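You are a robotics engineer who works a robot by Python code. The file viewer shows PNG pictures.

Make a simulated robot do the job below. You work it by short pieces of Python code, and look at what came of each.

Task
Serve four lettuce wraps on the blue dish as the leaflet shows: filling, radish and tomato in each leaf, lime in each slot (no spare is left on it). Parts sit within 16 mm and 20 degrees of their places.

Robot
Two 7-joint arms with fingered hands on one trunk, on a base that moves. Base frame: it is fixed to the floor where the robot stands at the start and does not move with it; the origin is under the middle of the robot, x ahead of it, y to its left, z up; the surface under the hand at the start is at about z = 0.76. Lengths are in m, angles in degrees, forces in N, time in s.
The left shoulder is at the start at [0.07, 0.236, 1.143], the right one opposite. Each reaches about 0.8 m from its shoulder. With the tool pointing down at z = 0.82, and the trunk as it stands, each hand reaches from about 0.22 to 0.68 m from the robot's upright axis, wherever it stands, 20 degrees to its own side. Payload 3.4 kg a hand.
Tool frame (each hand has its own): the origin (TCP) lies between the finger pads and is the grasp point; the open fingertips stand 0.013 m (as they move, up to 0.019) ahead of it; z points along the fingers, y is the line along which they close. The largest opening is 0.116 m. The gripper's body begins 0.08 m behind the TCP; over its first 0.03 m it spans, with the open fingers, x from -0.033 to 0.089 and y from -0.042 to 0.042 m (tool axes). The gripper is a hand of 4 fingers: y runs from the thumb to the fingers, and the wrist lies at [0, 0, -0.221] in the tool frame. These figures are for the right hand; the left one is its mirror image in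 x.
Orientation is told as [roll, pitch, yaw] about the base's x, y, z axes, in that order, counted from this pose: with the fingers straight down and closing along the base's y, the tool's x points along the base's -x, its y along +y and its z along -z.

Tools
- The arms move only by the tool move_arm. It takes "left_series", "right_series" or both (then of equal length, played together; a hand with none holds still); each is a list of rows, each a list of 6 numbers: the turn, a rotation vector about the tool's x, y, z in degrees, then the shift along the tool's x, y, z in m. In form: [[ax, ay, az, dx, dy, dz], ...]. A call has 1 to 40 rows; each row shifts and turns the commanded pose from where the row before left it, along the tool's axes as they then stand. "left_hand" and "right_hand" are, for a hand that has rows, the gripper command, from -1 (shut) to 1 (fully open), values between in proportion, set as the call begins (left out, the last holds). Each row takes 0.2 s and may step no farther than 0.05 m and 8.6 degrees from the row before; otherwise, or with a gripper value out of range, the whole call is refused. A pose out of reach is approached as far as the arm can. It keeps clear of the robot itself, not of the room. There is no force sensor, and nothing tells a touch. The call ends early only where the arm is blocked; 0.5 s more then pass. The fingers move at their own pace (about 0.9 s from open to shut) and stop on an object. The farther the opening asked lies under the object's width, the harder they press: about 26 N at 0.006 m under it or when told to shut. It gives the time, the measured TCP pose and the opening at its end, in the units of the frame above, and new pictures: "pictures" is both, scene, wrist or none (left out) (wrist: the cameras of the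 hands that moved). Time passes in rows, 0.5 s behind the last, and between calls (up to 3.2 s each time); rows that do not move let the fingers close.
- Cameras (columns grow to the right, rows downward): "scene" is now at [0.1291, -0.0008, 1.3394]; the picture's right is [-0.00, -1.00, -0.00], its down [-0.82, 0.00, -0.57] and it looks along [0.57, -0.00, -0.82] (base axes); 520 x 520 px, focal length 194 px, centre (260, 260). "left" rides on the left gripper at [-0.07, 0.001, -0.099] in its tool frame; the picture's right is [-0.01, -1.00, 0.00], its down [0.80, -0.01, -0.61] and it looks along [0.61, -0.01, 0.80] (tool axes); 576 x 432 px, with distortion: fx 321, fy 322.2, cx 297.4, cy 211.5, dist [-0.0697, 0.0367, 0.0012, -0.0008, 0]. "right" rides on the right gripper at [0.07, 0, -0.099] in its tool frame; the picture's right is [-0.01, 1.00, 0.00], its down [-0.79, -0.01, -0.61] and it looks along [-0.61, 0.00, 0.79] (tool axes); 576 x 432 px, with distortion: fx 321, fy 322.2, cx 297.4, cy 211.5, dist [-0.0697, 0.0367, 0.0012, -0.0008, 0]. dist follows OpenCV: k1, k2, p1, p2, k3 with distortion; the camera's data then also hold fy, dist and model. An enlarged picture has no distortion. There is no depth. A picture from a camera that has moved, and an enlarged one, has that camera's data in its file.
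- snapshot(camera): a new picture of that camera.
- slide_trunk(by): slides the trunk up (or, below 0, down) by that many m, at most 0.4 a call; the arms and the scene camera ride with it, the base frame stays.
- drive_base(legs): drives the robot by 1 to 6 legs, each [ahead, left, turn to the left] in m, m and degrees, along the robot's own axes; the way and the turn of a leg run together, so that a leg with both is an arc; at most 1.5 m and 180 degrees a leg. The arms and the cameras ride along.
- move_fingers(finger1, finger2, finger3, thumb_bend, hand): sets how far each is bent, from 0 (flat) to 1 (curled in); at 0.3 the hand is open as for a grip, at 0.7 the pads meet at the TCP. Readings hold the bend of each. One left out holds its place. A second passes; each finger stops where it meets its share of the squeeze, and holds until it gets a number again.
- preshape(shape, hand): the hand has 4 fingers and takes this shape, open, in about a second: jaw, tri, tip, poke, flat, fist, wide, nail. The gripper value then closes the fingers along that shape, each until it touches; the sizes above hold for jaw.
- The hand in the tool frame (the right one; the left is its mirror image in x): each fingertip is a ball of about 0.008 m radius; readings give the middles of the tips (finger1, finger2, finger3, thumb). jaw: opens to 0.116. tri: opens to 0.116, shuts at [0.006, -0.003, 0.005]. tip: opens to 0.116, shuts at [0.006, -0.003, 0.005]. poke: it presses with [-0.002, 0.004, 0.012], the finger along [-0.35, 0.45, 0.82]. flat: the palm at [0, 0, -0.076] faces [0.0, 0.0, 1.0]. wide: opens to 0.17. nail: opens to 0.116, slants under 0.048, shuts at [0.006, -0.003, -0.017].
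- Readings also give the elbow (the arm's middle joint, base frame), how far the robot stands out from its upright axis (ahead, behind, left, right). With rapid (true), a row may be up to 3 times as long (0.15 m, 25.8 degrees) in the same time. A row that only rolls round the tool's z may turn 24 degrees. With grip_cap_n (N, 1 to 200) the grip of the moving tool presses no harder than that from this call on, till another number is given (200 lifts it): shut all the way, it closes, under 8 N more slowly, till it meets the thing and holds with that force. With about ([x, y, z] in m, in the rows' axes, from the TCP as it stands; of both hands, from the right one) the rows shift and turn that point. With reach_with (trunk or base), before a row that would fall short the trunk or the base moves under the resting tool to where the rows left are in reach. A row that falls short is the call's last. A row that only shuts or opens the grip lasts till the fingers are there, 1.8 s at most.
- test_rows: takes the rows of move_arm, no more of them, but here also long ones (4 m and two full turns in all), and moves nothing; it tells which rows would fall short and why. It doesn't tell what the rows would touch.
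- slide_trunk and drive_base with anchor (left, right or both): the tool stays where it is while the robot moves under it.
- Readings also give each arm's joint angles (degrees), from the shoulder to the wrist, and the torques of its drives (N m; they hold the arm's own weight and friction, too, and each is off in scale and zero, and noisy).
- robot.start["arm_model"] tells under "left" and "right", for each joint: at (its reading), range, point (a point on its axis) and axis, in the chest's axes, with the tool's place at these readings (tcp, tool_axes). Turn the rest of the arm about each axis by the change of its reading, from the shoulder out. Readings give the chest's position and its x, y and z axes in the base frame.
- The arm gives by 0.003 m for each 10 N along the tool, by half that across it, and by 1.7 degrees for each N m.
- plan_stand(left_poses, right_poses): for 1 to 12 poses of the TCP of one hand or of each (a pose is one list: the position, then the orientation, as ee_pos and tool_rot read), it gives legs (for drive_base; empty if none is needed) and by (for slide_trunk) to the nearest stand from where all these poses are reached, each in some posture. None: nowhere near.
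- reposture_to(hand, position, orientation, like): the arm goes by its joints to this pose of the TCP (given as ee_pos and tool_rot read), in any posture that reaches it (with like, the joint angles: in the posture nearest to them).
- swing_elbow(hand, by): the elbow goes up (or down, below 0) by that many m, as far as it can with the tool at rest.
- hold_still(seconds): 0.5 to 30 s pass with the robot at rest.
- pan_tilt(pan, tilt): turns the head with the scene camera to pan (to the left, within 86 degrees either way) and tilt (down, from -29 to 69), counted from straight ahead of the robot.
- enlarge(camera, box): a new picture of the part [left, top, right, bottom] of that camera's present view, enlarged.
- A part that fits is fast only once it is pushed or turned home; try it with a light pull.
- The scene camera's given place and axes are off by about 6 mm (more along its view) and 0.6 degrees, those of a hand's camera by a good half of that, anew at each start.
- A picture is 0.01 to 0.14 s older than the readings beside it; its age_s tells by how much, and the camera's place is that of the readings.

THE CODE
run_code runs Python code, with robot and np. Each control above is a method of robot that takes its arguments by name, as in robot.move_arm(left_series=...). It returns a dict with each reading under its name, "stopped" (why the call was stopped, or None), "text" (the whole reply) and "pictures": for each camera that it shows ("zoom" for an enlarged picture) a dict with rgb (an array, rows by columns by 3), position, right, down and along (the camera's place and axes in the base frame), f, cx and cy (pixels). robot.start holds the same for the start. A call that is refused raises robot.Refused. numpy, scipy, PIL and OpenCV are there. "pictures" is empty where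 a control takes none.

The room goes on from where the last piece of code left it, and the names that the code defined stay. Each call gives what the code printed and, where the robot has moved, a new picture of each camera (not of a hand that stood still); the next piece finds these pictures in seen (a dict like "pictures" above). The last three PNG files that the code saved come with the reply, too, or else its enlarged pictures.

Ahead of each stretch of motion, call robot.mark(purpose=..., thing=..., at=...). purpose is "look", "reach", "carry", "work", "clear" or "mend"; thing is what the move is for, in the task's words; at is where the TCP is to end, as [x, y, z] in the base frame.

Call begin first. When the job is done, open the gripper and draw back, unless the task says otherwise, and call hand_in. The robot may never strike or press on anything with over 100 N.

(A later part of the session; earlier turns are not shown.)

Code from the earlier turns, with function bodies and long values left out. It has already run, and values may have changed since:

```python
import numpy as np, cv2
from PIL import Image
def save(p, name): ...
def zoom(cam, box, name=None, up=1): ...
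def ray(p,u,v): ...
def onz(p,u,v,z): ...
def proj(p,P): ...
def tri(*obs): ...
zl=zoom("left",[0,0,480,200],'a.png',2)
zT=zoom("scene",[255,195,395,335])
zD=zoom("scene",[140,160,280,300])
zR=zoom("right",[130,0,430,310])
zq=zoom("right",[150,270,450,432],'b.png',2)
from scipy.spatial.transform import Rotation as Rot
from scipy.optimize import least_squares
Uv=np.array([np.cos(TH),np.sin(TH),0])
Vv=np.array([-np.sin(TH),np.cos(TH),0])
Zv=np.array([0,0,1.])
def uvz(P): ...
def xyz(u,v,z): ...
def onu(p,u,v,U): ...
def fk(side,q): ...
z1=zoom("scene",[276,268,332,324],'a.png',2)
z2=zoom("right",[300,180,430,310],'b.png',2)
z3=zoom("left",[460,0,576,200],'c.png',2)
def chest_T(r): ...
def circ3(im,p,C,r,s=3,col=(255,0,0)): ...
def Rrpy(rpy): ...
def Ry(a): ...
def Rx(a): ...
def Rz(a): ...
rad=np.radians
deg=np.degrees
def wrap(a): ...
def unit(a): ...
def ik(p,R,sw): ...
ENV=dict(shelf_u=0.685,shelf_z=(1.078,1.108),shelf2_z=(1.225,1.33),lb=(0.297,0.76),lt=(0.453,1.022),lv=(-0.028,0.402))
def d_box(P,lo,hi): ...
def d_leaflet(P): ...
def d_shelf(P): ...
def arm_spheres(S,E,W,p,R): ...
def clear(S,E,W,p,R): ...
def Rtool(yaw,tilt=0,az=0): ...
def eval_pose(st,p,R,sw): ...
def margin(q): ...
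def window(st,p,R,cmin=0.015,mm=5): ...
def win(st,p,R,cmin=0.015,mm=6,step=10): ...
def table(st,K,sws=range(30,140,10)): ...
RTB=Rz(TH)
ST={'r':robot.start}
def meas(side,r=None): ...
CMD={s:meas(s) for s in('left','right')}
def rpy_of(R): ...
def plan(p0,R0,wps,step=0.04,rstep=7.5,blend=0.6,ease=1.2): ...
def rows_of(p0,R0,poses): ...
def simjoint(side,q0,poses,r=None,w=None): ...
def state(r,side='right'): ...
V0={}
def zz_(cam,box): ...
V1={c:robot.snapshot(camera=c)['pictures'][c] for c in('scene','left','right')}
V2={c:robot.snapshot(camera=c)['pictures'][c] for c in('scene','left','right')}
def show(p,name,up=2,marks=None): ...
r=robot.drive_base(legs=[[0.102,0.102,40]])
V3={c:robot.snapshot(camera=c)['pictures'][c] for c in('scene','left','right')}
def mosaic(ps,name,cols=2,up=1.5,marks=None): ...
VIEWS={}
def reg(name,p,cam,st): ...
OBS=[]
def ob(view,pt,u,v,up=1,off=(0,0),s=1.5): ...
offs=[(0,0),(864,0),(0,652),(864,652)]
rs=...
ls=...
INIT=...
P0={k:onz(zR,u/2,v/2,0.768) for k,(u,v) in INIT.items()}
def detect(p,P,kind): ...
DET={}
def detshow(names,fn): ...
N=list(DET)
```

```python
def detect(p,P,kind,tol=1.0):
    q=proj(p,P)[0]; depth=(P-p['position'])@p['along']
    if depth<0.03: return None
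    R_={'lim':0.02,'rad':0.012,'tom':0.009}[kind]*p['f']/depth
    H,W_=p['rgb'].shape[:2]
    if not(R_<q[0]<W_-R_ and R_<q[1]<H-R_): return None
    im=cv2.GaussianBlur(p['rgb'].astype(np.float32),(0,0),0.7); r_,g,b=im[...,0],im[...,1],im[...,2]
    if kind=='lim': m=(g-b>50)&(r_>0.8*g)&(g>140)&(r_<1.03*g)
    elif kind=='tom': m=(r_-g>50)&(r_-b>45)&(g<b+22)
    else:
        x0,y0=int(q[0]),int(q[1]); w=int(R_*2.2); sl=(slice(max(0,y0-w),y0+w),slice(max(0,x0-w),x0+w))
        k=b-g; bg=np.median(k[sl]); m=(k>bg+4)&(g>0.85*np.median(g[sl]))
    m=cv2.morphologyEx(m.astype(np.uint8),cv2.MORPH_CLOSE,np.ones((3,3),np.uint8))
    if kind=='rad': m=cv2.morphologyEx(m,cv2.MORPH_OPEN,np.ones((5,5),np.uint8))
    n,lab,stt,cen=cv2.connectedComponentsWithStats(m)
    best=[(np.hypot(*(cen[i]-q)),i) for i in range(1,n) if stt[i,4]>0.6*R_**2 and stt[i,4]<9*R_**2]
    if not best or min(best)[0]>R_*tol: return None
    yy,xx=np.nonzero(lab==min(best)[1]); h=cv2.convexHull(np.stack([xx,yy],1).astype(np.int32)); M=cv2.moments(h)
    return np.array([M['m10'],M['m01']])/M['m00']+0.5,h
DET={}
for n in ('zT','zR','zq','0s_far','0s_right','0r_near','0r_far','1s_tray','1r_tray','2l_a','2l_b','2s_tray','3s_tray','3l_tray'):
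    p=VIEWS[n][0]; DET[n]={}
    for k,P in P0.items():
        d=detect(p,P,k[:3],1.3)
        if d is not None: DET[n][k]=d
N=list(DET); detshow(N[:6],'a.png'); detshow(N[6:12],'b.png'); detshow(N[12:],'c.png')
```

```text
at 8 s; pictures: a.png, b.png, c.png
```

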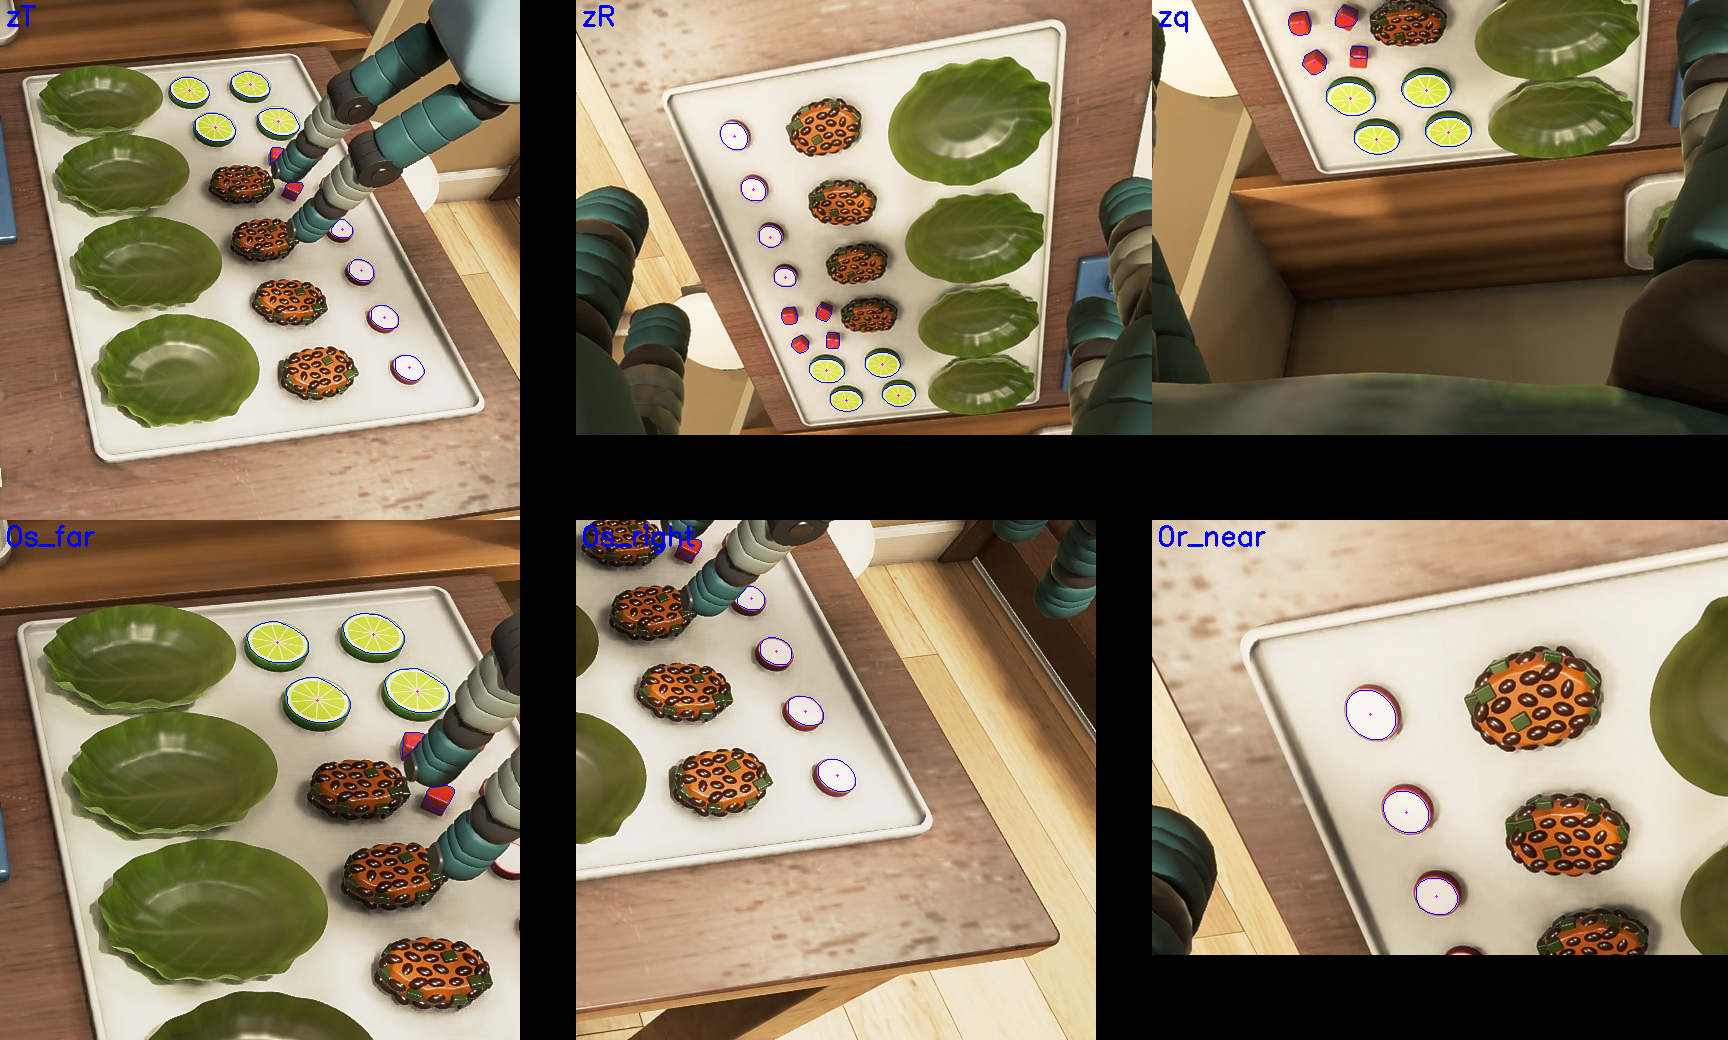

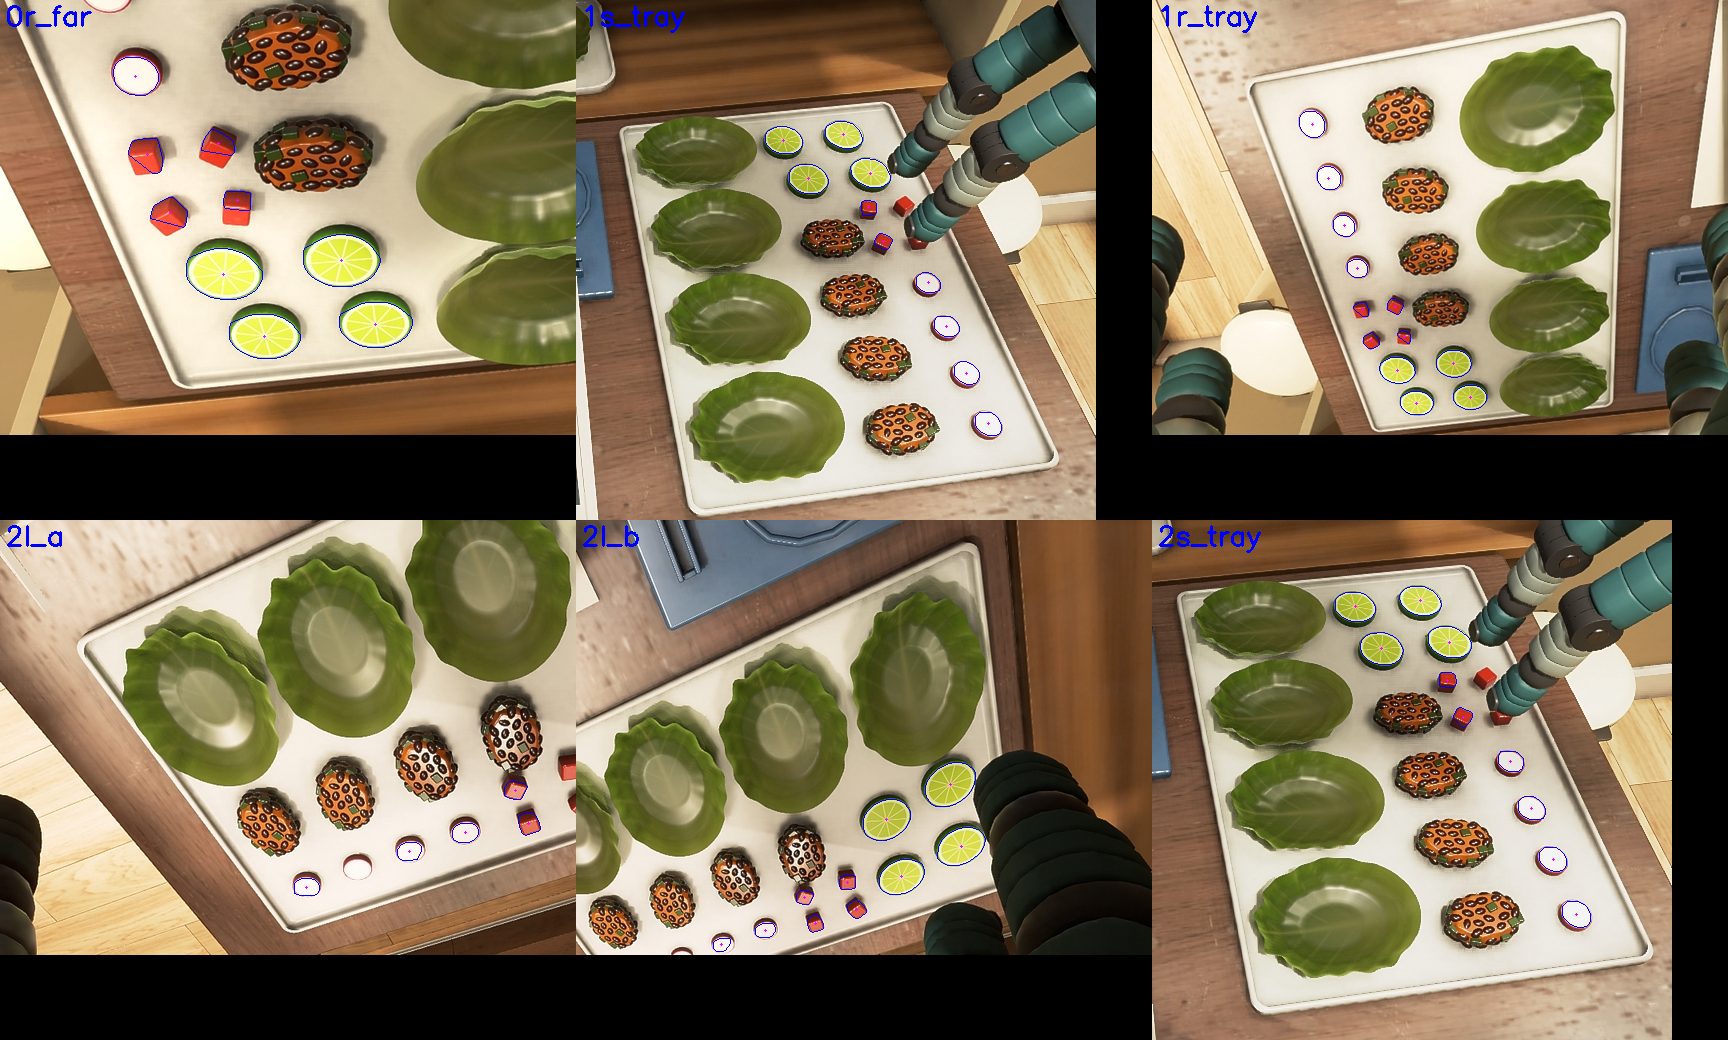

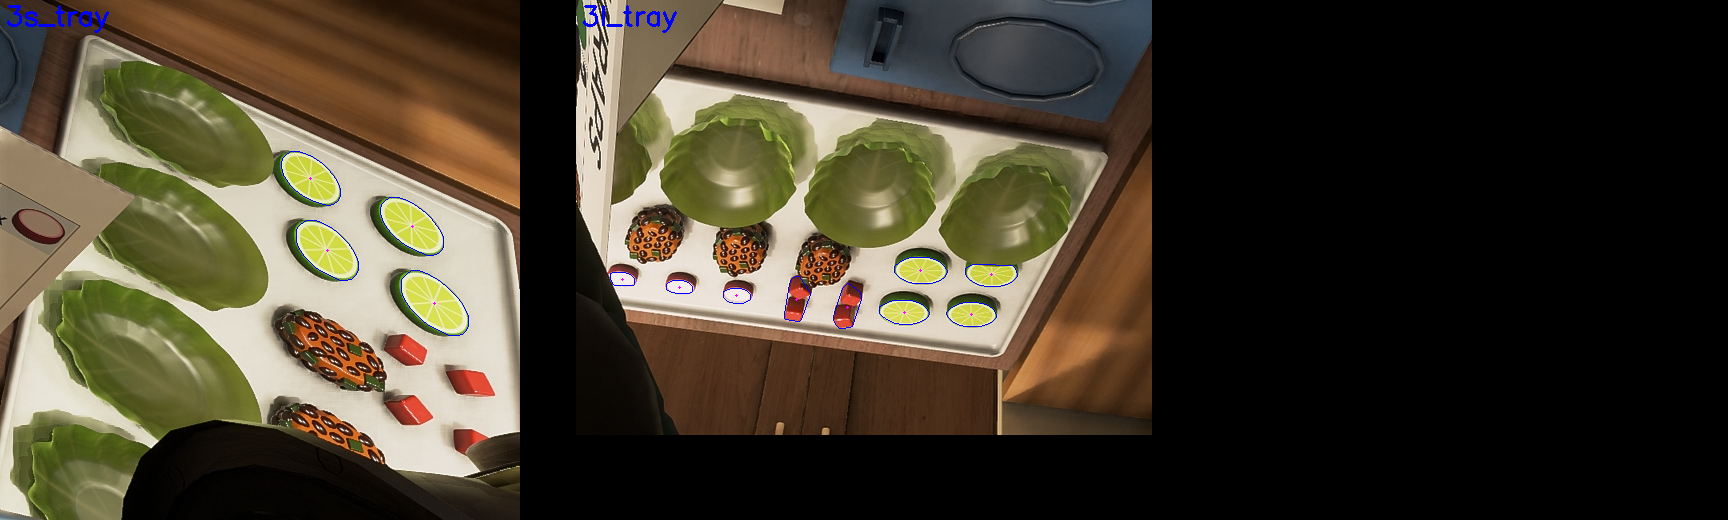

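```python
skip={('zT','rad4'),('0s_right','rad4'),('3l_tray','limeFL'),('3l_tray','rad2'),('2l_b','rad3')}
for n in DET:
    for k,(c,h) in DET[n].items():
        if k[:3]!='tom' and (n,k) not in skip: ob(n,k,*c,s=0.7)
import re
def camR(p): return np.stack([p['right'],p['down'],p['along']],1).astype(float)
def ortho(R): U,_,Vt=np.linalg.svd(R); return U@Vt
def corr(p,m,n=None,fs=0):
    R=ortho(camR(p)); t=np.array(p['position'],float)
    if n is not None:
        t=t+n[3:]; R=Rot.from_rotvec(n[:3]).as_matrix()@R
    t=t+R@m[3:6]; R=R@Rot.from_rotvec(m[:3]).as_matrix()
    q=dict(p); q.update(position=t,right=R[:,0],down=R[:,1],along=R[:,2]); return q
def grp(k):
    m=re.match('(slot|seam|dish|lime|rad|green)',k); return m.group(1) if m else None
BA={}
def bundle(verbose=True):
    cams=['scene','left','right']; sts=sorted({VIEWS[o[0]][1:] for o in OBS},key=str); 
    cnt={}
    for o in OBS: cnt[o[1]]=cnt.get(o[1],0)+1
    pts=sorted(cnt); gs=sorted({grp(k) for k in pts if grp(k)})
    X0=[]
    for k in pts:
        if k in BA.get('P',{}): X0.append(BA['P'][k]); continue
        o=[o for o in OBS if o[1]==k][0]; X0.append(onz(VIEWS[o[0]][0],o[2],o[3],0.77))
    x0=np.concatenate([np.zeros(18+6*len(sts)),np.ravel(X0),np.full(len(gs),0.77)])
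    byv={}
    for o in OBS: byv.setdefault(o[0],[]).append(o)
    def unpack(x):
        M={c:x[6*i:6*i+6] for i,c in enumerate(cams)}; Nn={s:x[18+6*i:24+6*i] for i,s in enumerate(sts)}
        a=18+6*len(sts); P={k:x[a+3*i:a+3*i+3] for i,k in enumerate(pts)}; G={g:x[a+3*len(pts)+i] for i,g in enumerate(gs)}
        return M,Nn,P,G
    def f(x,detail=False):
        M,Nn,P,G=unpack(x); r=[];D=[]
        for v,os in byv.items():
            p,c,s=VIEWS[v]; q=corr(p,M[c],Nn[(c,s)])
            e=(proj(q,[P[o[1]] for o in os])-np.array([o[2:4] for o in os]))/np.array([o[4] for o in os])[:,None]
            D+=[(round(float(np.linalg.norm(a)),1),v,o[1]) for a,o in zip(e,os)] if detail else []
            r.append((e/(1+(e/2.5)**2)**0.25).ravel())
        for c in cams:
            k=1 if c=='scene' else 0.55
            r.append(M[c]/(k*np.array([rad(0.5)]*3+[0.005,0.005,0.008])))
        for s in sts: r.append(Nn[s]/np.array([rad(0.1)]*3+[0.0007]*3))
        r.append([(P[k][2]-G[grp(k)])/0.0003 for k in pts if grp(k)])
        return D if detail else np.concatenate(r)
    sol=least_squares(f,x0,x_scale=0.001,method='lm'); M,Nn,P,G=unpack(sol.x)
    cov=np.linalg.pinv(sol.jac.T@sol.jac); sd=unpack(np.sqrt(np.diag(cov)))
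    BA.update(M=M,N=Nn,P=P,G=G)
    if verbose:
        print('cost',2*sol.cost,'n',len(sol.fun)-len(sol.x),sorted(f(sol.x,True),reverse=True)[:8])
        for c in cams: print(c,deg(M[c][:3]),M[c][3:]*1000,'+-',deg(sd[0][c][:3]),sd[0][c][3:]*1000)
        print({g:(round(G[g],4),round(sd[3][g],4)) for g in gs})
    return sd
def cv_(name):
    p,c,s=VIEWS[name]; return corr(p,BA['M'][c],BA['N'].get((c,s)))
sd=bundle()
for s in BA['N']: print(s,np.round(deg(BA['N'][s][:3]),2),np.round(BA['N'][s][3:]*1000,1))
for k,P in BA['P'].items(): print(k,uvz(P),np.round(sd[2][k]*1000,1))
```

```text
cost 42.611507090625345 n 213 [(1.2, '2l_a', 'rad3'), (1.1, 'zT', 'green2'), (1.0, '2s_dish', 'dishbl'), (0.9, 'zT', 'limeNR'), (0.9, '2l_b', 'rad4'), (0.8, 'zT', 'green1'), (0.8, '3r_d2', 'seam4'), (0.8, '3l_tray', 'rad3')]
scene [ 0.624  -0.133  -0.6543] [5.1618 1.0811 0.7819] +- [0.1569 0.1524 0.1294] [2.2529 2.5166 2.4904]
left [-0.0314  0.0627  0.2405] [-0.4683  0.7803  2.2903] +- [0.1367 0.1553 0.1356] [1.458  1.8765 2.1265]
right [ 0.1403 -0.1585  0.3584] [3.1257 0.9682 0.3122] +- [0.1469 0.1659 0.1405] [1.7026 1.8848 2.2769]
{'dish': (np.float64(0.7704), np.float64(0.0028)), 'green': (np.float64(0.7879), np.float64(0.0028)), 'lime': (np.float64(0.7755), np.float64(0.0029)), 'rad': (np.float64(0.7761), np.float64(0.0029)), 'seam': (np.float64(0.7736), np.float64(0.0031)), 'slot': (np.float64(0.7851), np.float64(0.0029))}
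('left', 0) [ 0.02  0.01 -0.03] [-0.1  0.2 -0.1]
('left', 1) [-0.02 -0.01  0.01] [ 0.  -0.1  0. ]
('left', 2) [-0.01 -0.01 -0.01] [-0.   0.1 -0. ]
('left', 3) [ 0.01 -0.02  0.01] [ 0.2 -0.   0. ]
('right', 0) [-0.01  0.01 -0.01] [ 0.4  0.  -0.2]
('right', 1) [-0.01 -0.06 -0.06] [ 0.1 -0.   0.2]
('right', 3) [-0.02  0.07  0.02] [-0.4 -0.1  0. ]
('scene', 0) [-0.01 -0.01 -0.  ] [-0.1 -0.1  0.1]
('scene', 1) [-0.01  0.   -0.  ] [-0.1 -0.   0. ]
('scene', 2) [-0.02  0.01  0.  ] [ 0. -0. -0.]
('scene', 3) [0.04 0.01 0.02] [ 0.   0.1 -0.1]
dishbl [0.7422 0.3436 0.7704] [1.7 1.5 2.8]
dishbr [ 0.742  -0.0707  0.7704] [1.9 1.7 2.8]
dishfl [0.534  0.3431 0.7704] [1.2 1.2 2.8]
dishfr [ 0.533  -0.0701  0.7704] [1.3 1.2 2.8]
foot [ 0.4918 -0.0305  0.762 ] [1.2 1.1 3.3]
green1 [ 0.3659 -0.3145  0.788 ] [1.4 1.5 2.9]
green2 [ 0.4341 -0.3146  0.7879] [1.5 1.6 2.9]
green3 [ 0.5054 -0.3124  0.7879] [1.5 1.6 2.9]
green4 [ 0.5747 -0.3117  0.7879] [1.6 1.6 2.9]
limeFL [ 0.7134 -0.2875  0.7756] [1.8 1.6 2.9]
limeFR [ 0.7144 -0.3594  0.7755] [1.9 1.8 3. ]
limeNL [ 0.6535 -0.3006  0.7755] [1.7 1.6 2.9]
limeNR [ 0.6546 -0.3725  0.7755] [1.8 1.7 2.9]
rad1 [ 0.3563 -0.3873  0.7761] [1.4 1.7 2.9]
rad2 [ 0.4062 -0.3865  0.7761] [1.5 1.7 2.9]
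rad3 [ 0.4564 -0.3856  0.7761] [1.5 1.7 2.9]
rad4 [ 0.5065 -0.3848  0.7761] [1.6 1.7 2.9]
seam1 [ 0.6645 -0.0593  0.7736] [1.9 1.9 3.1]
seam2 [0.6651 0.0441 0.7736] [1.8 1.7 3.1]
seam3 [0.6656 0.1481 0.7735] [1.5 1.4 3.1]
seam4 [0.6656 0.2518 0.7736] [1.5 1.3 3.1]
slot1bl [0.5689 0.0053 0.7851] [1.2 1.5 2.9]
slot1br [ 0.5695 -0.0422  0.7851] [1.3 1.7 2.9]
slot1fl [0.5554 0.0053 0.7851] [1.2 1.5 2.9]
slot1fr [ 0.5559 -0.0422  0.7851] [1.2 1.7 2.9]
slot2bl [0.5688 0.1082 0.7851] [1.2 1.3 2.9]
slot2br [0.5693 0.0613 0.7851] [1.2 1.4 2.9]
slot2fl [0.5555 0.1086 0.7851] [1.1 1.3 2.9]
slot2fr [0.5559 0.0613 0.7851] [1.2 1.4 2.9]
slot3bl [0.5692 0.212  0.7851] [1.1 1.1 2.9]
slot3br [0.5696 0.1647 0.7851] [1.1 1.2 2.9]
slot3fl [0.5557 0.212  0.7851] [1.1 1.1 2.9]
slot3fr [0.556  0.1643 0.785 ] [1.1 1.2 2.9]
slot4bl [0.5697 0.3156 0.7851] [1.1 1.1 2.9]
slot4br [0.5698 0.268  0.7851] [1.1 1.1 2.9]
slot4fl [0.556  0.3158 0.7851] [1.1 1.1 2.9]
slot4fr [0.5565 0.2681 0.7851] [1.1 1.1 2.9]
at 8 s; pictures: none, as the robot has not moved
```

```python
def topview(name,z,ur,vr,res=0.0004):
    p=cv_(name) if isinstance(name,str) else name
    us=np.arange(ur[1],ur[0],-res); vs=np.arange(vr[1],vr[0],-res); UU,VV=np.meshgrid(us,vs,indexing='ij')
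    P=UU.reshape(-1,1)*Uv+VV.reshape(-1,1)*Vv+z*Zv
    d=P-p['position']; c=np.stack([d@p['right'],d@p['down'],d@p['along']],1); x=c[:,0]/c[:,2]; y=c[:,1]/c[:,2]
    if p.get('dist') is not None:
        k1,k2,p1,p2,_=p['dist']; r2=x*x+y*y; f_=1+k1*r2+k2*r2*r2; x,y=x*f_+2*p1*x*y+p2*(r2+2*x*x),y*f_+p1*(r2+2*y*y)+2*p2*x*y
    mx=(x*p['f']+p['cx']-0.5).reshape(UU.shape).astype(np.float32); my=(y*p.get('fy',p['f'])+p['cy']-0.5).reshape(UU.shape).astype(np.float32)
    return cv2.remap(np.ascontiguousarray(p['rgb']),mx,my,cv2.INTER_CUBIC)
def grid(im,ur,vr,res,st=0.02):
    im=im.copy()
    for u in np.arange(np.ceil(ur[0]/st)*st,ur[1],st):
        y=int(round((ur[1]-u)/res)); cv2.line(im,(0,y),(12,y),(255,0,255),1); cv2.putText(im,'%.2f'%u,(14,y+4),0,0.4,(255,0,255),1)
        for v in np.arange(np.ceil(vr[0]/st)*st,vr[1],st): cv2.drawMarker(im,(int(round((vr[1]-v)/res)),y),(255,0,255),cv2.MARKER_CROSS,4,1)
    for v in np.arange(np.ceil(vr[0]/st)*st,vr[1],st):
        x=int(round((vr[1]-v)/res)); cv2.putText(im,'%.2f'%v,(x-18,12),0,0.35,(255,0,255),1)
    return im
# leaf peaks seen from two sides
pk={'l1_peakA':[('z1',98/2,488/2),('2l_a',394/2,224/2),('zR',951/2,238/2)],'l1_peakB':[('z1',150/2,650/2),('2l_a',330/2,216/2),('zR',948/2,170/2)],
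'l1_peakC':[('z1',368/2,776/2),('2l_a',255/2,259/2),('zR',866/2,114/2)],'l1_side':[('z1',785/2,718/2),('zR',692/2,146/2)],
'l3_peakA':[('z2',851/2,327/2),('2l_b',446/2,288/2)],'l3_peakB':[('z2',843/2,228/2),('2l_b',390/2,280/2)],'l3_peakC':[('z2',697/2,154/2),('2l_b',318/2,321/2)]}
for k,o in pk.items():
    P,e=tri(*[(cv_(n),u,v) for n,u,v in o]); print(k,uvz(P),e)
ur=(0.29,0.77);vr=(-0.42,-0.09)
A=topview('zT',0.792,ur,vr,0.0005);B=topview('2l_a',0.792,ur,vr,0.0005);B2=topview('2l_b',0.792,ur,vr,0.0005);C=topview('zR',0.792,ur,vr,0.0005)
B=np.where((B2.sum(2)>0)[...,None]&(np.arange(len(B))<450)[:,None,None],B2,B)
Image.fromarray(np.concatenate([grid(x,ur,vr,0.0005) for x in (A,B,C)],1)).save('a.png')
Image.fromarray(np.stack([A[...,2],B[...,2],C[...,2]],2)).resize((990,1440)).save('b.png')
```

```text
l1_peakA [ 0.3862 -0.1246  0.7781] [0.0028, 0.0137, 0.0111]
l1_peakB [ 0.3616 -0.1241  0.7637] [0.0039, 0.0089, 0.0109]
l1_peakC [ 0.3325 -0.1476  0.7587] [0.0133, 0.0136, 0.002]
l1_side [ 0.3269 -0.2217  0.7904] [0.0002, 0.0002]
l3_peakA [ 0.6096 -0.1203  0.7855] [0.0107, 0.0107]
l3_peakB [ 0.5931 -0.1165  0.766 ] [0.0083, 0.0083]
l3_peakC [ 0.569  -0.1372  0.7481] [0.0058, 0.0058]
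at 8 s; pictures: a.png, b.png
```

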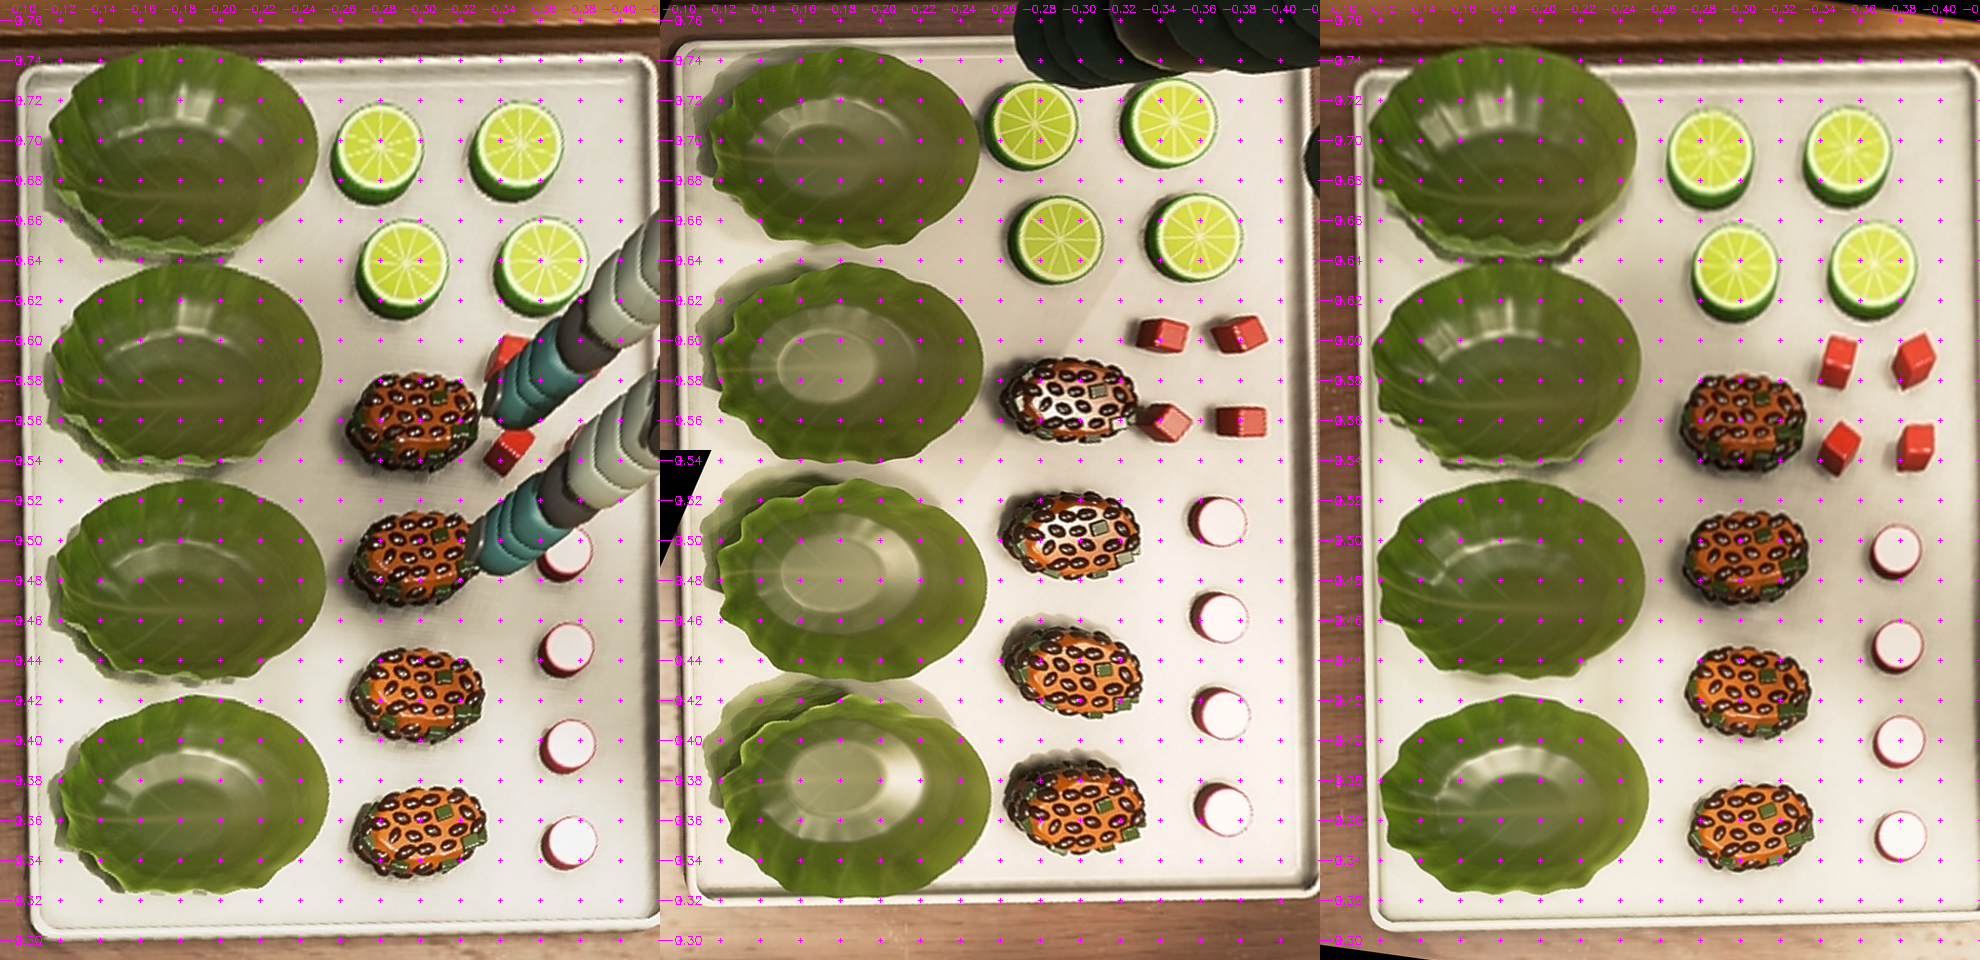

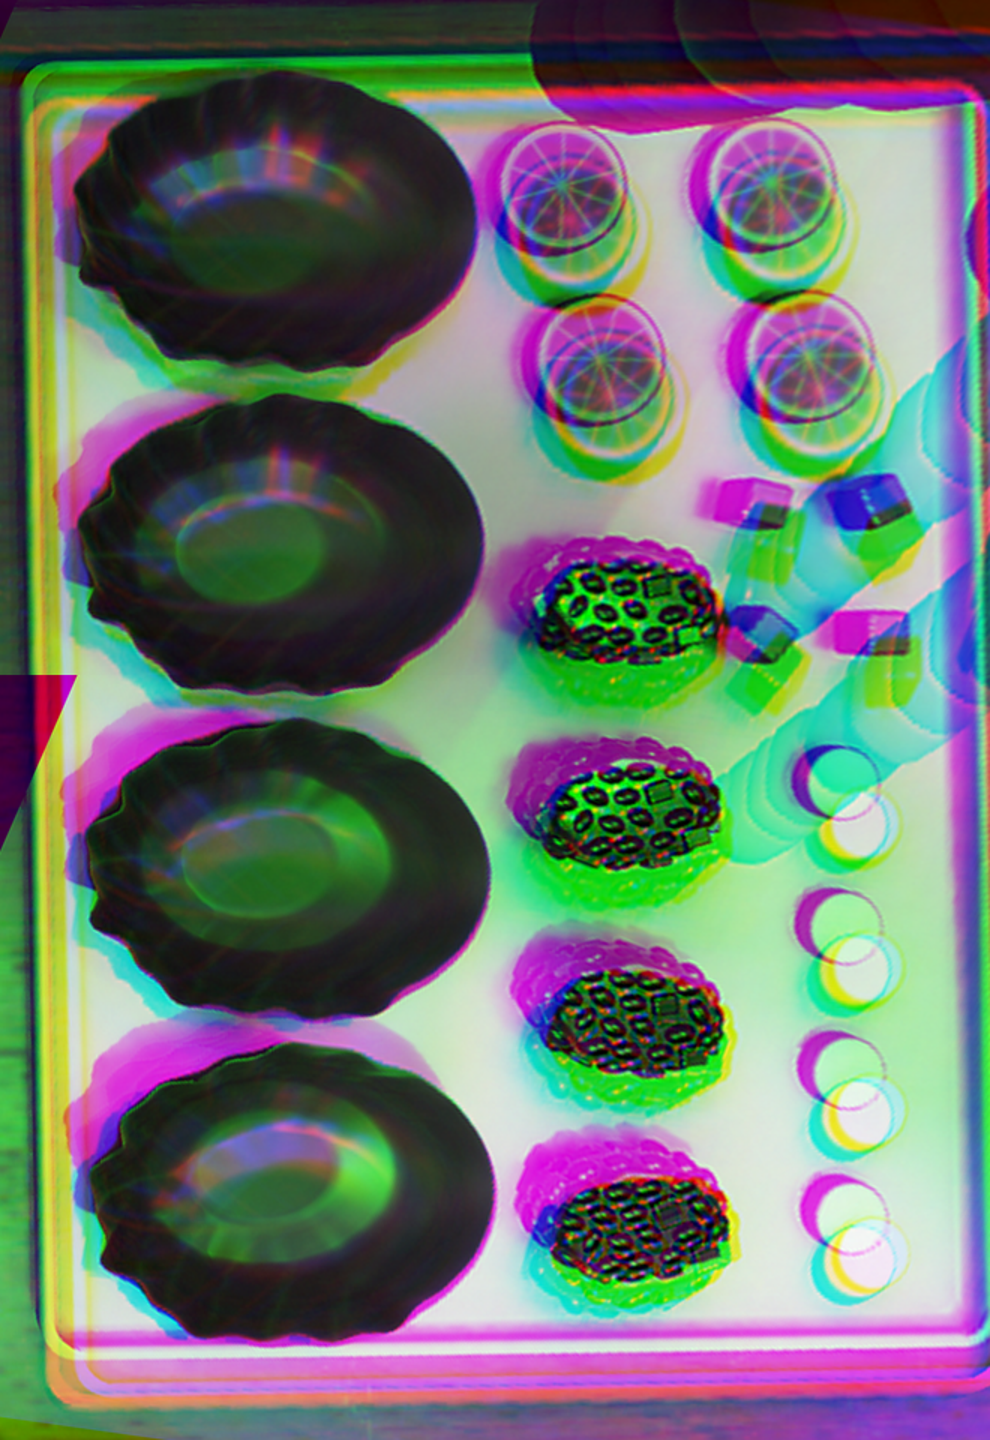

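```python
def leaf_fit(im,ur,vr,res,c0,ang0=90,thr=None):
    f=im.astype(float); m=((f[...,2]<0.62*f[...,1])&(f[...,0]<f[...,1])&(f[...,2]<60)).astype(np.uint8)
    def at(u,v): 
        y=np.clip(((ur[1]-u)/res).round().astype(int),0,m.shape[0]-1); x=np.clip(((vr[1]-v)/res).round().astype(int),0,m.shape[1]-1); return m[y,x]
    pts=[]
    for t in np.linspace(0,2*np.pi,120,endpoint=False):
        d=Rz(rad(ang0))[:2,:2]@np.array([0.0665*np.cos(t),0.05*np.sin(t)]); s=np.arange(0.85,1.15,0.004)
        v=at(c0[0]+d[0]*s,c0[1]+d[1]*s); k=np.nonzero(v==0)[0]
        if len(k) and k[0]>0: pts.append(np.array(c0)+d*s[k[0]])
    pts=np.array(pts)
    def g(x):
        d=(pts-x[:2])@Rz(x[2])[:2,:2]; return (np.hypot(d[:,0]/x[3],d[:,1]/x[4])-1)*0.058
    s=least_squares(g,[*c0,rad(ang0),0.0665,0.05],loss='soft_l1',f_scale=0.001)
    return np.array([*s.x[:2],deg(s.x[2]),*s.x[3:]]),len(pts)
LEAF={}
for i,c0 in enumerate(((0.372,-0.188),(0.48,-0.186),(0.589,-0.184),(0.697,-0.183))):
    F=[leaf_fit(x,ur,vr,0.0005,c0) for x in (A,B,C)]
    print(i+1,*[f[0] for f in F]); LEAF[i+1]=np.mean([f[0] for f in F],0)
for n,a,b in (('nl',(205,915),(160,250)),('nr',(963,812),(582,820))):
    P,e=tri((cv_('zT'),a[0]/2,a[1]/2),(cv_('2l_a'),b[0]/2,b[1]/2)); print('tray rim',n,uvz(P),e)
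def T(p,R): return (xyz(*p),RTB@R)     # table pose -> base pose
def swivel_of(q):
    p,R,pts,_=fk('right',q); n=unit(pts[5]-pts[1]); e1=unit(np.array([0,0,-1.])-n*(-n[2])); e2=np.cross(e1,n)
    if np.cross(np.array([0,0,-1.]),n)@e2<0: e2=-e2
    d=pts[3]-pts[1]; return deg(np.arctan2(d@e2,d@e1))
def check(poses,q0=None,verbose=False):
    q0=ST['r']['right_joint angles'] if q0 is None else q0
    Q=simjoint('right',q0,poses); c,Rc=chest_T(ST['r']); out=[]
    for q,(p,R) in zip(Q,poses):
        _,_,pts,_=fk('right',q); pts=(pts@Rc.T+c)@RTB
        cl=clear(pts[1],pts[3],pts[5],uvz(p),RTB.T@R); out.append((cl[0],cl[1],margin(q),swivel_of(q)))
        if verbose: print(uvz(p),np.round(q),'leaflet %.0f shelf %.0f margin %.0f sw %.0f'%(cl[0]*1e3,cl[1]*1e3,margin(q),swivel_of(q)))
    o=np.array(out)
    print('rows',len(poses),'min leaflet %.0f mm (row %d), shelf %.0f mm (row %d), joint margin %.0f; end swivel %.0f'%(o[:,0].min()*1e3,o[:,0].argmin(),o[:,1].min()*1e3,o[:,1].argmin(),o[:,2].min(),o[-1,3]),np.round(Q[-1]))
    return Q[-1]
Rp=Rtool(0,7,180)
w=[T((0.47,-0.14,1.12),Rtool(10)),T((0.372,-0.188,0.86),Rp)]
poses=plan(*CMD['right'],w); q=check(poses,verbose=True)
```

```text
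1 [ 0.3723 -0.1875 92.3394  0.0662  0.0487] [ 0.3699 -0.1877 91.794   0.0662  0.0493] [ 0.3722 -0.1868 94.0882  0.0661  0.0488]
2 [ 0.4806 -0.1854 88.6296  0.0662  0.0492] [ 0.4788 -0.1861 88.0864  0.0655  0.0495] [ 0.4807 -0.1846 89.2601  0.0657  0.049 ]
3 [ 0.5889 -0.1832 92.3373  0.0661  0.0494] [ 0.5878 -0.1823 88.2078  0.0648  0.05  ] [ 0.5893 -0.1823 93.3766  0.0651  0.0498]
4 [ 0.6965 -0.1811 90.7428  0.0657  0.0505] [ 0.696  -0.1811 86.8912  0.0657  0.0495] [ 0.6962 -0.1807 87.7104  0.0656  0.0508]
tray rim nl [ 0.3111 -0.113   0.7721] [0.0, 0.0]
tray rim nr [ 0.3173 -0.4338  0.7739] [0.0003, 0.0003]
[0.4825 0.121  1.1622] [-17. 125.  40. 127. 128. -84. -36.] leaflet 165 shelf 166 margin 17 sw 118
[0.4807 0.0842 1.1562] [-10. 115.  35. 132. 124. -89. -34.] leaflet 159 shelf 168 margin 12 sw 109
[0.4789 0.0467 1.1502] [ -2. 102.  29. 137. 118. -99. -30.] leaflet 153 shelf 170 margin 7 sw 95
[0.4771 0.0092 1.1441] [   4.   82.   29.  140.  111. -117.  -26.] leaflet 146 shelf 172 margin -2 sw 73
[ 0.4754 -0.0283  1.1381] [   1.   67.   38.  142.  107. -132.  -26.] leaflet 140 shelf 173 margin -17 sw 55
[ 0.4736 -0.0658  1.132 ] [  -3.   57.   48.  143.  103. -142.  -30.] leaflet 138 shelf 175 margin -27 sw 42
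[ 0.4716 -0.1027  1.1255] [  -5.   50.   56.  142.   98. -150.  -37.] leaflet 143 shelf 177 margin -35 sw 33
[ 0.467  -0.1326  1.1123] [  -8.   44.   63.  142.   89. -154.  -47.] leaflet 146 shelf 182 margin -39 sw 28
[ 0.4564 -0.1462  1.0839] [ -15.   36.   67.  144.   78. -153.  -59.] leaflet 132 shelf 194 margin -38 sw 28
[ 0.4433 -0.1531  1.0492] [ -24.   28.   69.  147.   69. -147.  -69.] leaflet 114 shelf 206 margin -32 sw 32
[ 0.4301 -0.1595  1.0142] [ -32.   20.   69.  148.   61. -139.  -76.] leaflet 104 shelf 215 margin -24 sw 36
[ 0.4169 -0.166   0.9792] [ -38.   13.   67.  148.   54. -131.  -82.] leaflet 103 shelf 225 margin -16 sw 40
[ 0.4037 -0.1725  0.9441] [ -44.    7.   63.  147.   49. -123.  -86.] leaflet 105 shelf 239 margin -8 sw 44
[ 0.3905 -0.1789  0.9091] [ -47.    2.   59.  144.   43. -116.  -89.] leaflet 108 shelf 247 margin -1 sw 47
[ 0.3775 -0.1853  0.8746] [ -50.   -2.   56.  141.   39. -109.  -92.] leaflet 113 shelf 254 margin 3 sw 50
[ 0.372 -0.188  0.86 ] [ -51.   -3.   54.  139.   37. -106.  -93.] leaflet 115 shelf 258 margin 5 sw 51
rows 16 min leaflet 103 mm (row 11), shelf 166 mm (row 0), joint margin -39; end swivel 51 [ -51.   -3.   54.  139.   37. -106.  -93.]
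at 8 s; pictures: none, as the robot has not moved
```

```python
RING={i+1:np.array([0.6652,v]) for i,v in enumerate((-0.0185,0.085,0.1883,0.292))}
def pre_leaf(i,tilt,z): return T((*LEAF[i][:2],z),Rtool(0,tilt,180))
for via in ([(0.57,0.0,1.13),(0.58,-0.16,1.0)],[(0.58,0.02,1.08),(0.59,-0.12,0.95)],[(0.58,-0.05,1.14),(0.58,-0.25,1.02)]):
    w=[T(via[0],Rtool(20)),T(via[1],Rtool(5)),pre_leaf(3,7,0.86)]
    poses=plan(*CMD['right'],w); q=check(poses)
w=[T((0.57,0.0,1.13),Rtool(20)),T((0.58,-0.16,1.0),Rtool(5)),pre_leaf(3,7,0.86)]
poses=plan(*CMD['right'],w); q=check(poses,verbose=True); cur=w[-1]
def seq(cur,q,w,**k):
    poses=plan(*cur,w,**k); return w[-1][:2],check(poses,q)
for lf,rg,tilt in ((3,4,7),(2,3,3),(4,2,0),(1,1,0)):
    print('leaf',lf,'ring',rg)
    cur,q=seq(cur,q,[pre_leaf(lf,tilt,0.82),pre_leaf(lf,tilt,0.785)])
    Rr=Rtool(-90,tilt,90)
    cur,q=seq(cur,q,[pre_leaf(lf,tilt,0.825),T((0.63,-0.09 if rg==1 else -0.03,0.83),Rtool(-80,tilt,100)),T((0.645,RING[rg][1]-0.02,0.82),Rr),T((*RING[rg],0.805),Rr),T((*RING[rg],0.788),Rr)])
    cur,q=seq(cur,q,[T((*RING[rg],0.81),Rr),T((0.635,RING[rg][1]-0.03,0.835),Rr),T((0.60,-0.09,0.84),Rtool(-40,0,100))])
```

```text
rows 15 min leaflet 128 mm (row 7), shelf 41 mm (row 14), joint margin -10; end swivel 57 [ -28.   44.   36.  100.   53. -103.  -74.]
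rows 14 min leaflet 84 mm (row 8), shelf 41 mm (row 13), joint margin 3; end swivel 65 [-33.  49.  35. 100.  59. -98. -70.]
rows 17 min leaflet 142 mm (row 16), shelf 41 mm (row 16), joint margin -18; end swivel 49 [ -23.   39.   37.  100.   46. -107.  -77.]
[0.4914 0.1238 1.1614] [-18. 126.  40. 125. 127. -83. -37.] leaflet 166 shelf 157 margin 19 sw 118
[0.5106 0.0936 1.1538] [-15. 119.  35. 126. 123. -87. -38.] leaflet 163 shelf 138 margin 18 sw 111
[0.5301 0.0628 1.146 ] [-11. 111.  29. 126. 117. -92. -39.] leaflet 162 shelf 119 margin 18 sw 103
[0.5494 0.0321 1.1379] [ -6. 102.  25. 125. 111. -98. -41.] leaflet 162 shelf 100 margin 17 sw 94
[0.565  0.0018 1.1266] [  -1.   90.   22.  124.  102. -108.  -42.] leaflet 161 shelf 84 margin 7 sw 81
[ 0.5714 -0.0276  1.1073] [  -3.   75.   28.  124.   91. -119.  -44.] leaflet 148 shelf 79 margin -4 sw 66
[ 0.5735 -0.0565  1.0841] [  -9.   65.   36.  125.   82. -124.  -49.] leaflet 135 shelf 82 margin -9 sw 57
[ 0.5753 -0.0854  1.0607] [ -15.   58.   42.  125.   75. -125.  -55.] leaflet 128 shelf 82 margin -10 sw 53
[ 0.5771 -0.1142  1.0372] [ -21.   53.   47.  124.   69. -124.  -61.] leaflet 129 shelf 79 margin -9 sw 50
[ 0.579  -0.1416  1.0129] [ -25.   49.   50.  121.   64. -122.  -66.] leaflet 136 shelf 71 margin -7 sw 50
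[ 0.581  -0.1601  0.9834] [ -28.   46.   50.  118.   60. -118.  -69.] leaflet 136 shelf 66 margin -3 sw 51
[ 0.5832 -0.1683  0.948 ] [ -29.   45.   47.  114.   58. -113.  -71.] leaflet 133 shelf 65 margin 2 sw 53
[ 0.5855 -0.1743  0.9114] [ -29.   44.   43.  109.   55. -109.  -72.] leaflet 137 shelf 61 margin 6 sw 54
[ 0.5877 -0.1801  0.8753] [ -28.   44.   38.  103.   54. -104.  -73.] leaflet 147 shelf 45 margin 11 sw 56
[ 0.5887 -0.1826  0.86  ] [ -28.   44.   36.  100.   53. -103.  -74.] leaflet 153 shelf 41 margin 12 sw 57
rows 15 min leaflet 128 mm (row 7), shelf 41 mm (row 14), joint margin -10; end swivel 57 [ -28.   44.   36.  100.   53. -103.  -74.]
leaf 3 ring 4
rows 4 min leaflet 139 mm (row 3), shelf 42 mm (row 0), joint margin 14; end swivel 58 [-24.  42.  27.  90.  48. -92. -77.]
rows 22 min leaflet -49 mm (row 15), shelf 22 mm (row 19), joint margin 10; end swivel 2 [ 42.  -2.  -5.  44.   7. -82.  37.]
rows 12 min leaflet -50 mm (row 5), shelf 20 mm (row 1), joint margin 8; end swivel 42 [ -17.   33.   24.  108.   38. -102.  -26.]
leaf 2 ring 3
rows 8 min leaflet 76 mm (row 0), shelf 66 mm (row 0), joint margin 14; end swivel 67 [-50.  28.  37. 115.  46. -84. -74.]
rows 20 min leaflet -50 mm (row 18), shelf 22 mm (row 17), joint margin 9; end swivel 7 [ 28.   6.  -2.  67.   9. -93.  32.]
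rows 10 min leaflet -51 mm (row 3), shelf 19 mm (row 1), joint margin 7; end swivel 43 [ -17.   34.   24.  108.   38. -102.  -26.]
leaf 4 ring 2
rows 8 min leaflet 79 mm (row 0), shelf -2 mm (row 5), joint margin 14; end swivel 55 [ -1.  48.  12.  67.  48. -83. -82.]
rows 17 min leaflet -51 mm (row 16), shelf -10 mm (row 2), joint margin 9; end swivel 15 [ 17.  15.   4.  79.  13. -97.  27.]
rows 10 min leaflet -50 mm (row 0), shelf 19 mm (row 1), joint margin 7; end swivel 44 [ -17.   35.   24.  108.   39. -101.  -25.]
leaf 1 ring 1
rows 9 min leaflet 53 mm (row 2), shelf 72 mm (row 0), joint margin -6; end swivel 85 [-71.  12.  36. 130.  41. -69. -77.]
rows 16 min leaflet -4 mm (row 15), shelf 23 mm (row 13), joint margin -6; end swivel 22 [  8.  22.  15.  85.  19. -98.  17.]
rows 10 min leaflet -1 mm (row 0), shelf 19 mm (row 1), joint margin 9; end swivel 43 [ -17.   34.   24.  108.   38. -102.  -26.]
at 8 s; pictures: none, as the robot has not moved
```

```python
LOG=[]
def go(w,hand=None,cap=None,dry=False,pad=0,pictures=None,force=False,**k):
    poses=plan(*CMD['right'],w,**k); poses=poses+[poses[-1]]*pad
    rows=rows_of(*CMD['right'],poses); q0=list(ST['r']['right_joint angles']); qp=check(poses)
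    t=robot.test_rows(right_series=rows)['text'].split('\n')[0]
    if dry or ('every row' not in t and not force): print('NOT MOVED:',t); return None
    a=dict(right_series=rows)
    if hand is not None: a['right_hand']=float(hand)
    if cap is not None: a['grip_cap_n']=cap
    if pictures: a['pictures']=pictures
    r0=ST['r']; r=robot.move_arm(**a); LOG.append((q0,CMD['right'],poses,r0,r)); CMD['right']=poses[-1]; state(r)
    print('   swivel %.0f'%swivel_of(r['right_joint angles']))
    return r
w=[T((0.58,0.02,1.08),Rtool(20)),T((0.59,-0.12,0.95),Rtool(5)),pre_leaf(3,7,0.86)]
go(w,dry=True)
robot.mark(purpose='reach',thing='lettuce leaf',at=list(w[-1][0]))
r=robot.preshape(shape='wide',hand='right'); ST['r']=r; print(r['right_fingertips'],r['right_bend'],r['right_finger_gap'])
r=go(w,hand=0.73); print(r['text'])
```

```text
rows 14 min leaflet 84 mm (row 8), shelf 41 mm (row 13), joint margin 3; end swivel 65 [-33.  49.  35. 100.  59. -98. -70.]
NOT MOVED: every row is in reach
[[0.0194, 0.0939, -0.0129], [-0.0192, 0.0933, -0.0128], [-0.0191, -0.0934, -0.0133], [0.0187, -0.0944, -0.0127]] [0.0, 0.0, 0.0, 0.0] 0.1699
rows 14 min leaflet 84 mm (row 8), shelf 41 mm (row 13), joint margin 3; end swivel 65 [-33.  50.  35. 100.  59. -98. -70.]
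t 13.0 stopped None | tcp uvz [ 0.5907 -0.1848  0.8616] rpy [-0.2, 7.0, 7.0] gap 0.1472 q [-40.4, 56.0, 35.9, 100.4, 65.8, -92.1, -67.0] elbow [ 0.3289 -0.2771  1.1194] chest [0.061, 0.1258, 1.2402]
   cmd-meas mm [-2.   2.2 -1.6] deg [ 0.2   0.02 -0.02]
   swivel 74
time_s: 13.0
left_ee_pos: [0.4651, 0.4964, 1.1487]
left_tool_rot: [0.0, -0.2, 112.9]
left_finger_gap: 0.1162
left_shape: jaw
left_bend: [0.3, 0.3, 0.3, 0.3]
left_fingertips: [[-0.0193, 0.0655, 0.0046], [0.0187, 0.0662, 0.0049], [0.0188, -0.0663, 0.0045], [-0.0181, -0.0663, 0.0049]]
left_joint angles: [101.7, 5.2, -83.0, 54.8, -85.1, 103.2, 33.9]
left_joint torques: [12.95, 0.95, 5.63, -0.52, 0.13, -0.1, 0.0]
left_elbow: [0.1692, 0.5224, 1.3005]
right_ee_pos: [0.6088, -0.1114, 0.8616]
right_tool_rot: [-0.2, 7.0, 7.0]
right_finger_gap: 0.1472
right_shape: wide
right_bend: [0.13, 0.13, 0.13, 0.31]
right_fingertips: [[0.0188, 0.0802, -0.0057], [-0.0195, 0.081, -0.0048], [-0.0182, -0.0814, -0.0049], [0.0194, -0.0805, -0.0054]]
right_joint angles: [-40.4, 56.0, 35.9, 100.4, 65.8, -92.1, -67.0]
right_joint torques: [1.87, 8.79, 4.41, 1.29, 0.17, -0.09, -0.1]
right_elbow: [0.3602, -0.235, 1.1194]
right joints allow a turn about the tool's z of: [260.0, -110.0]
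trunk travel left (down, up): [-0.747, 0.193]
robot x, y, heading: [0.0562, 0.1268, 40.0]
stands out: [0.63, 0.263, 0.3, 0.629]
chest position: [0.061, 0.1258, 1.2402]
chest axes: [[0.7662, 0.6426, -0.0021], [-0.6426, 0.7662, 0.0017], [0.0027, 0.0001, 1.0]]
head pan, tilt: [-0.3, 54.9]
at 13 s; pictures: scene, right
```

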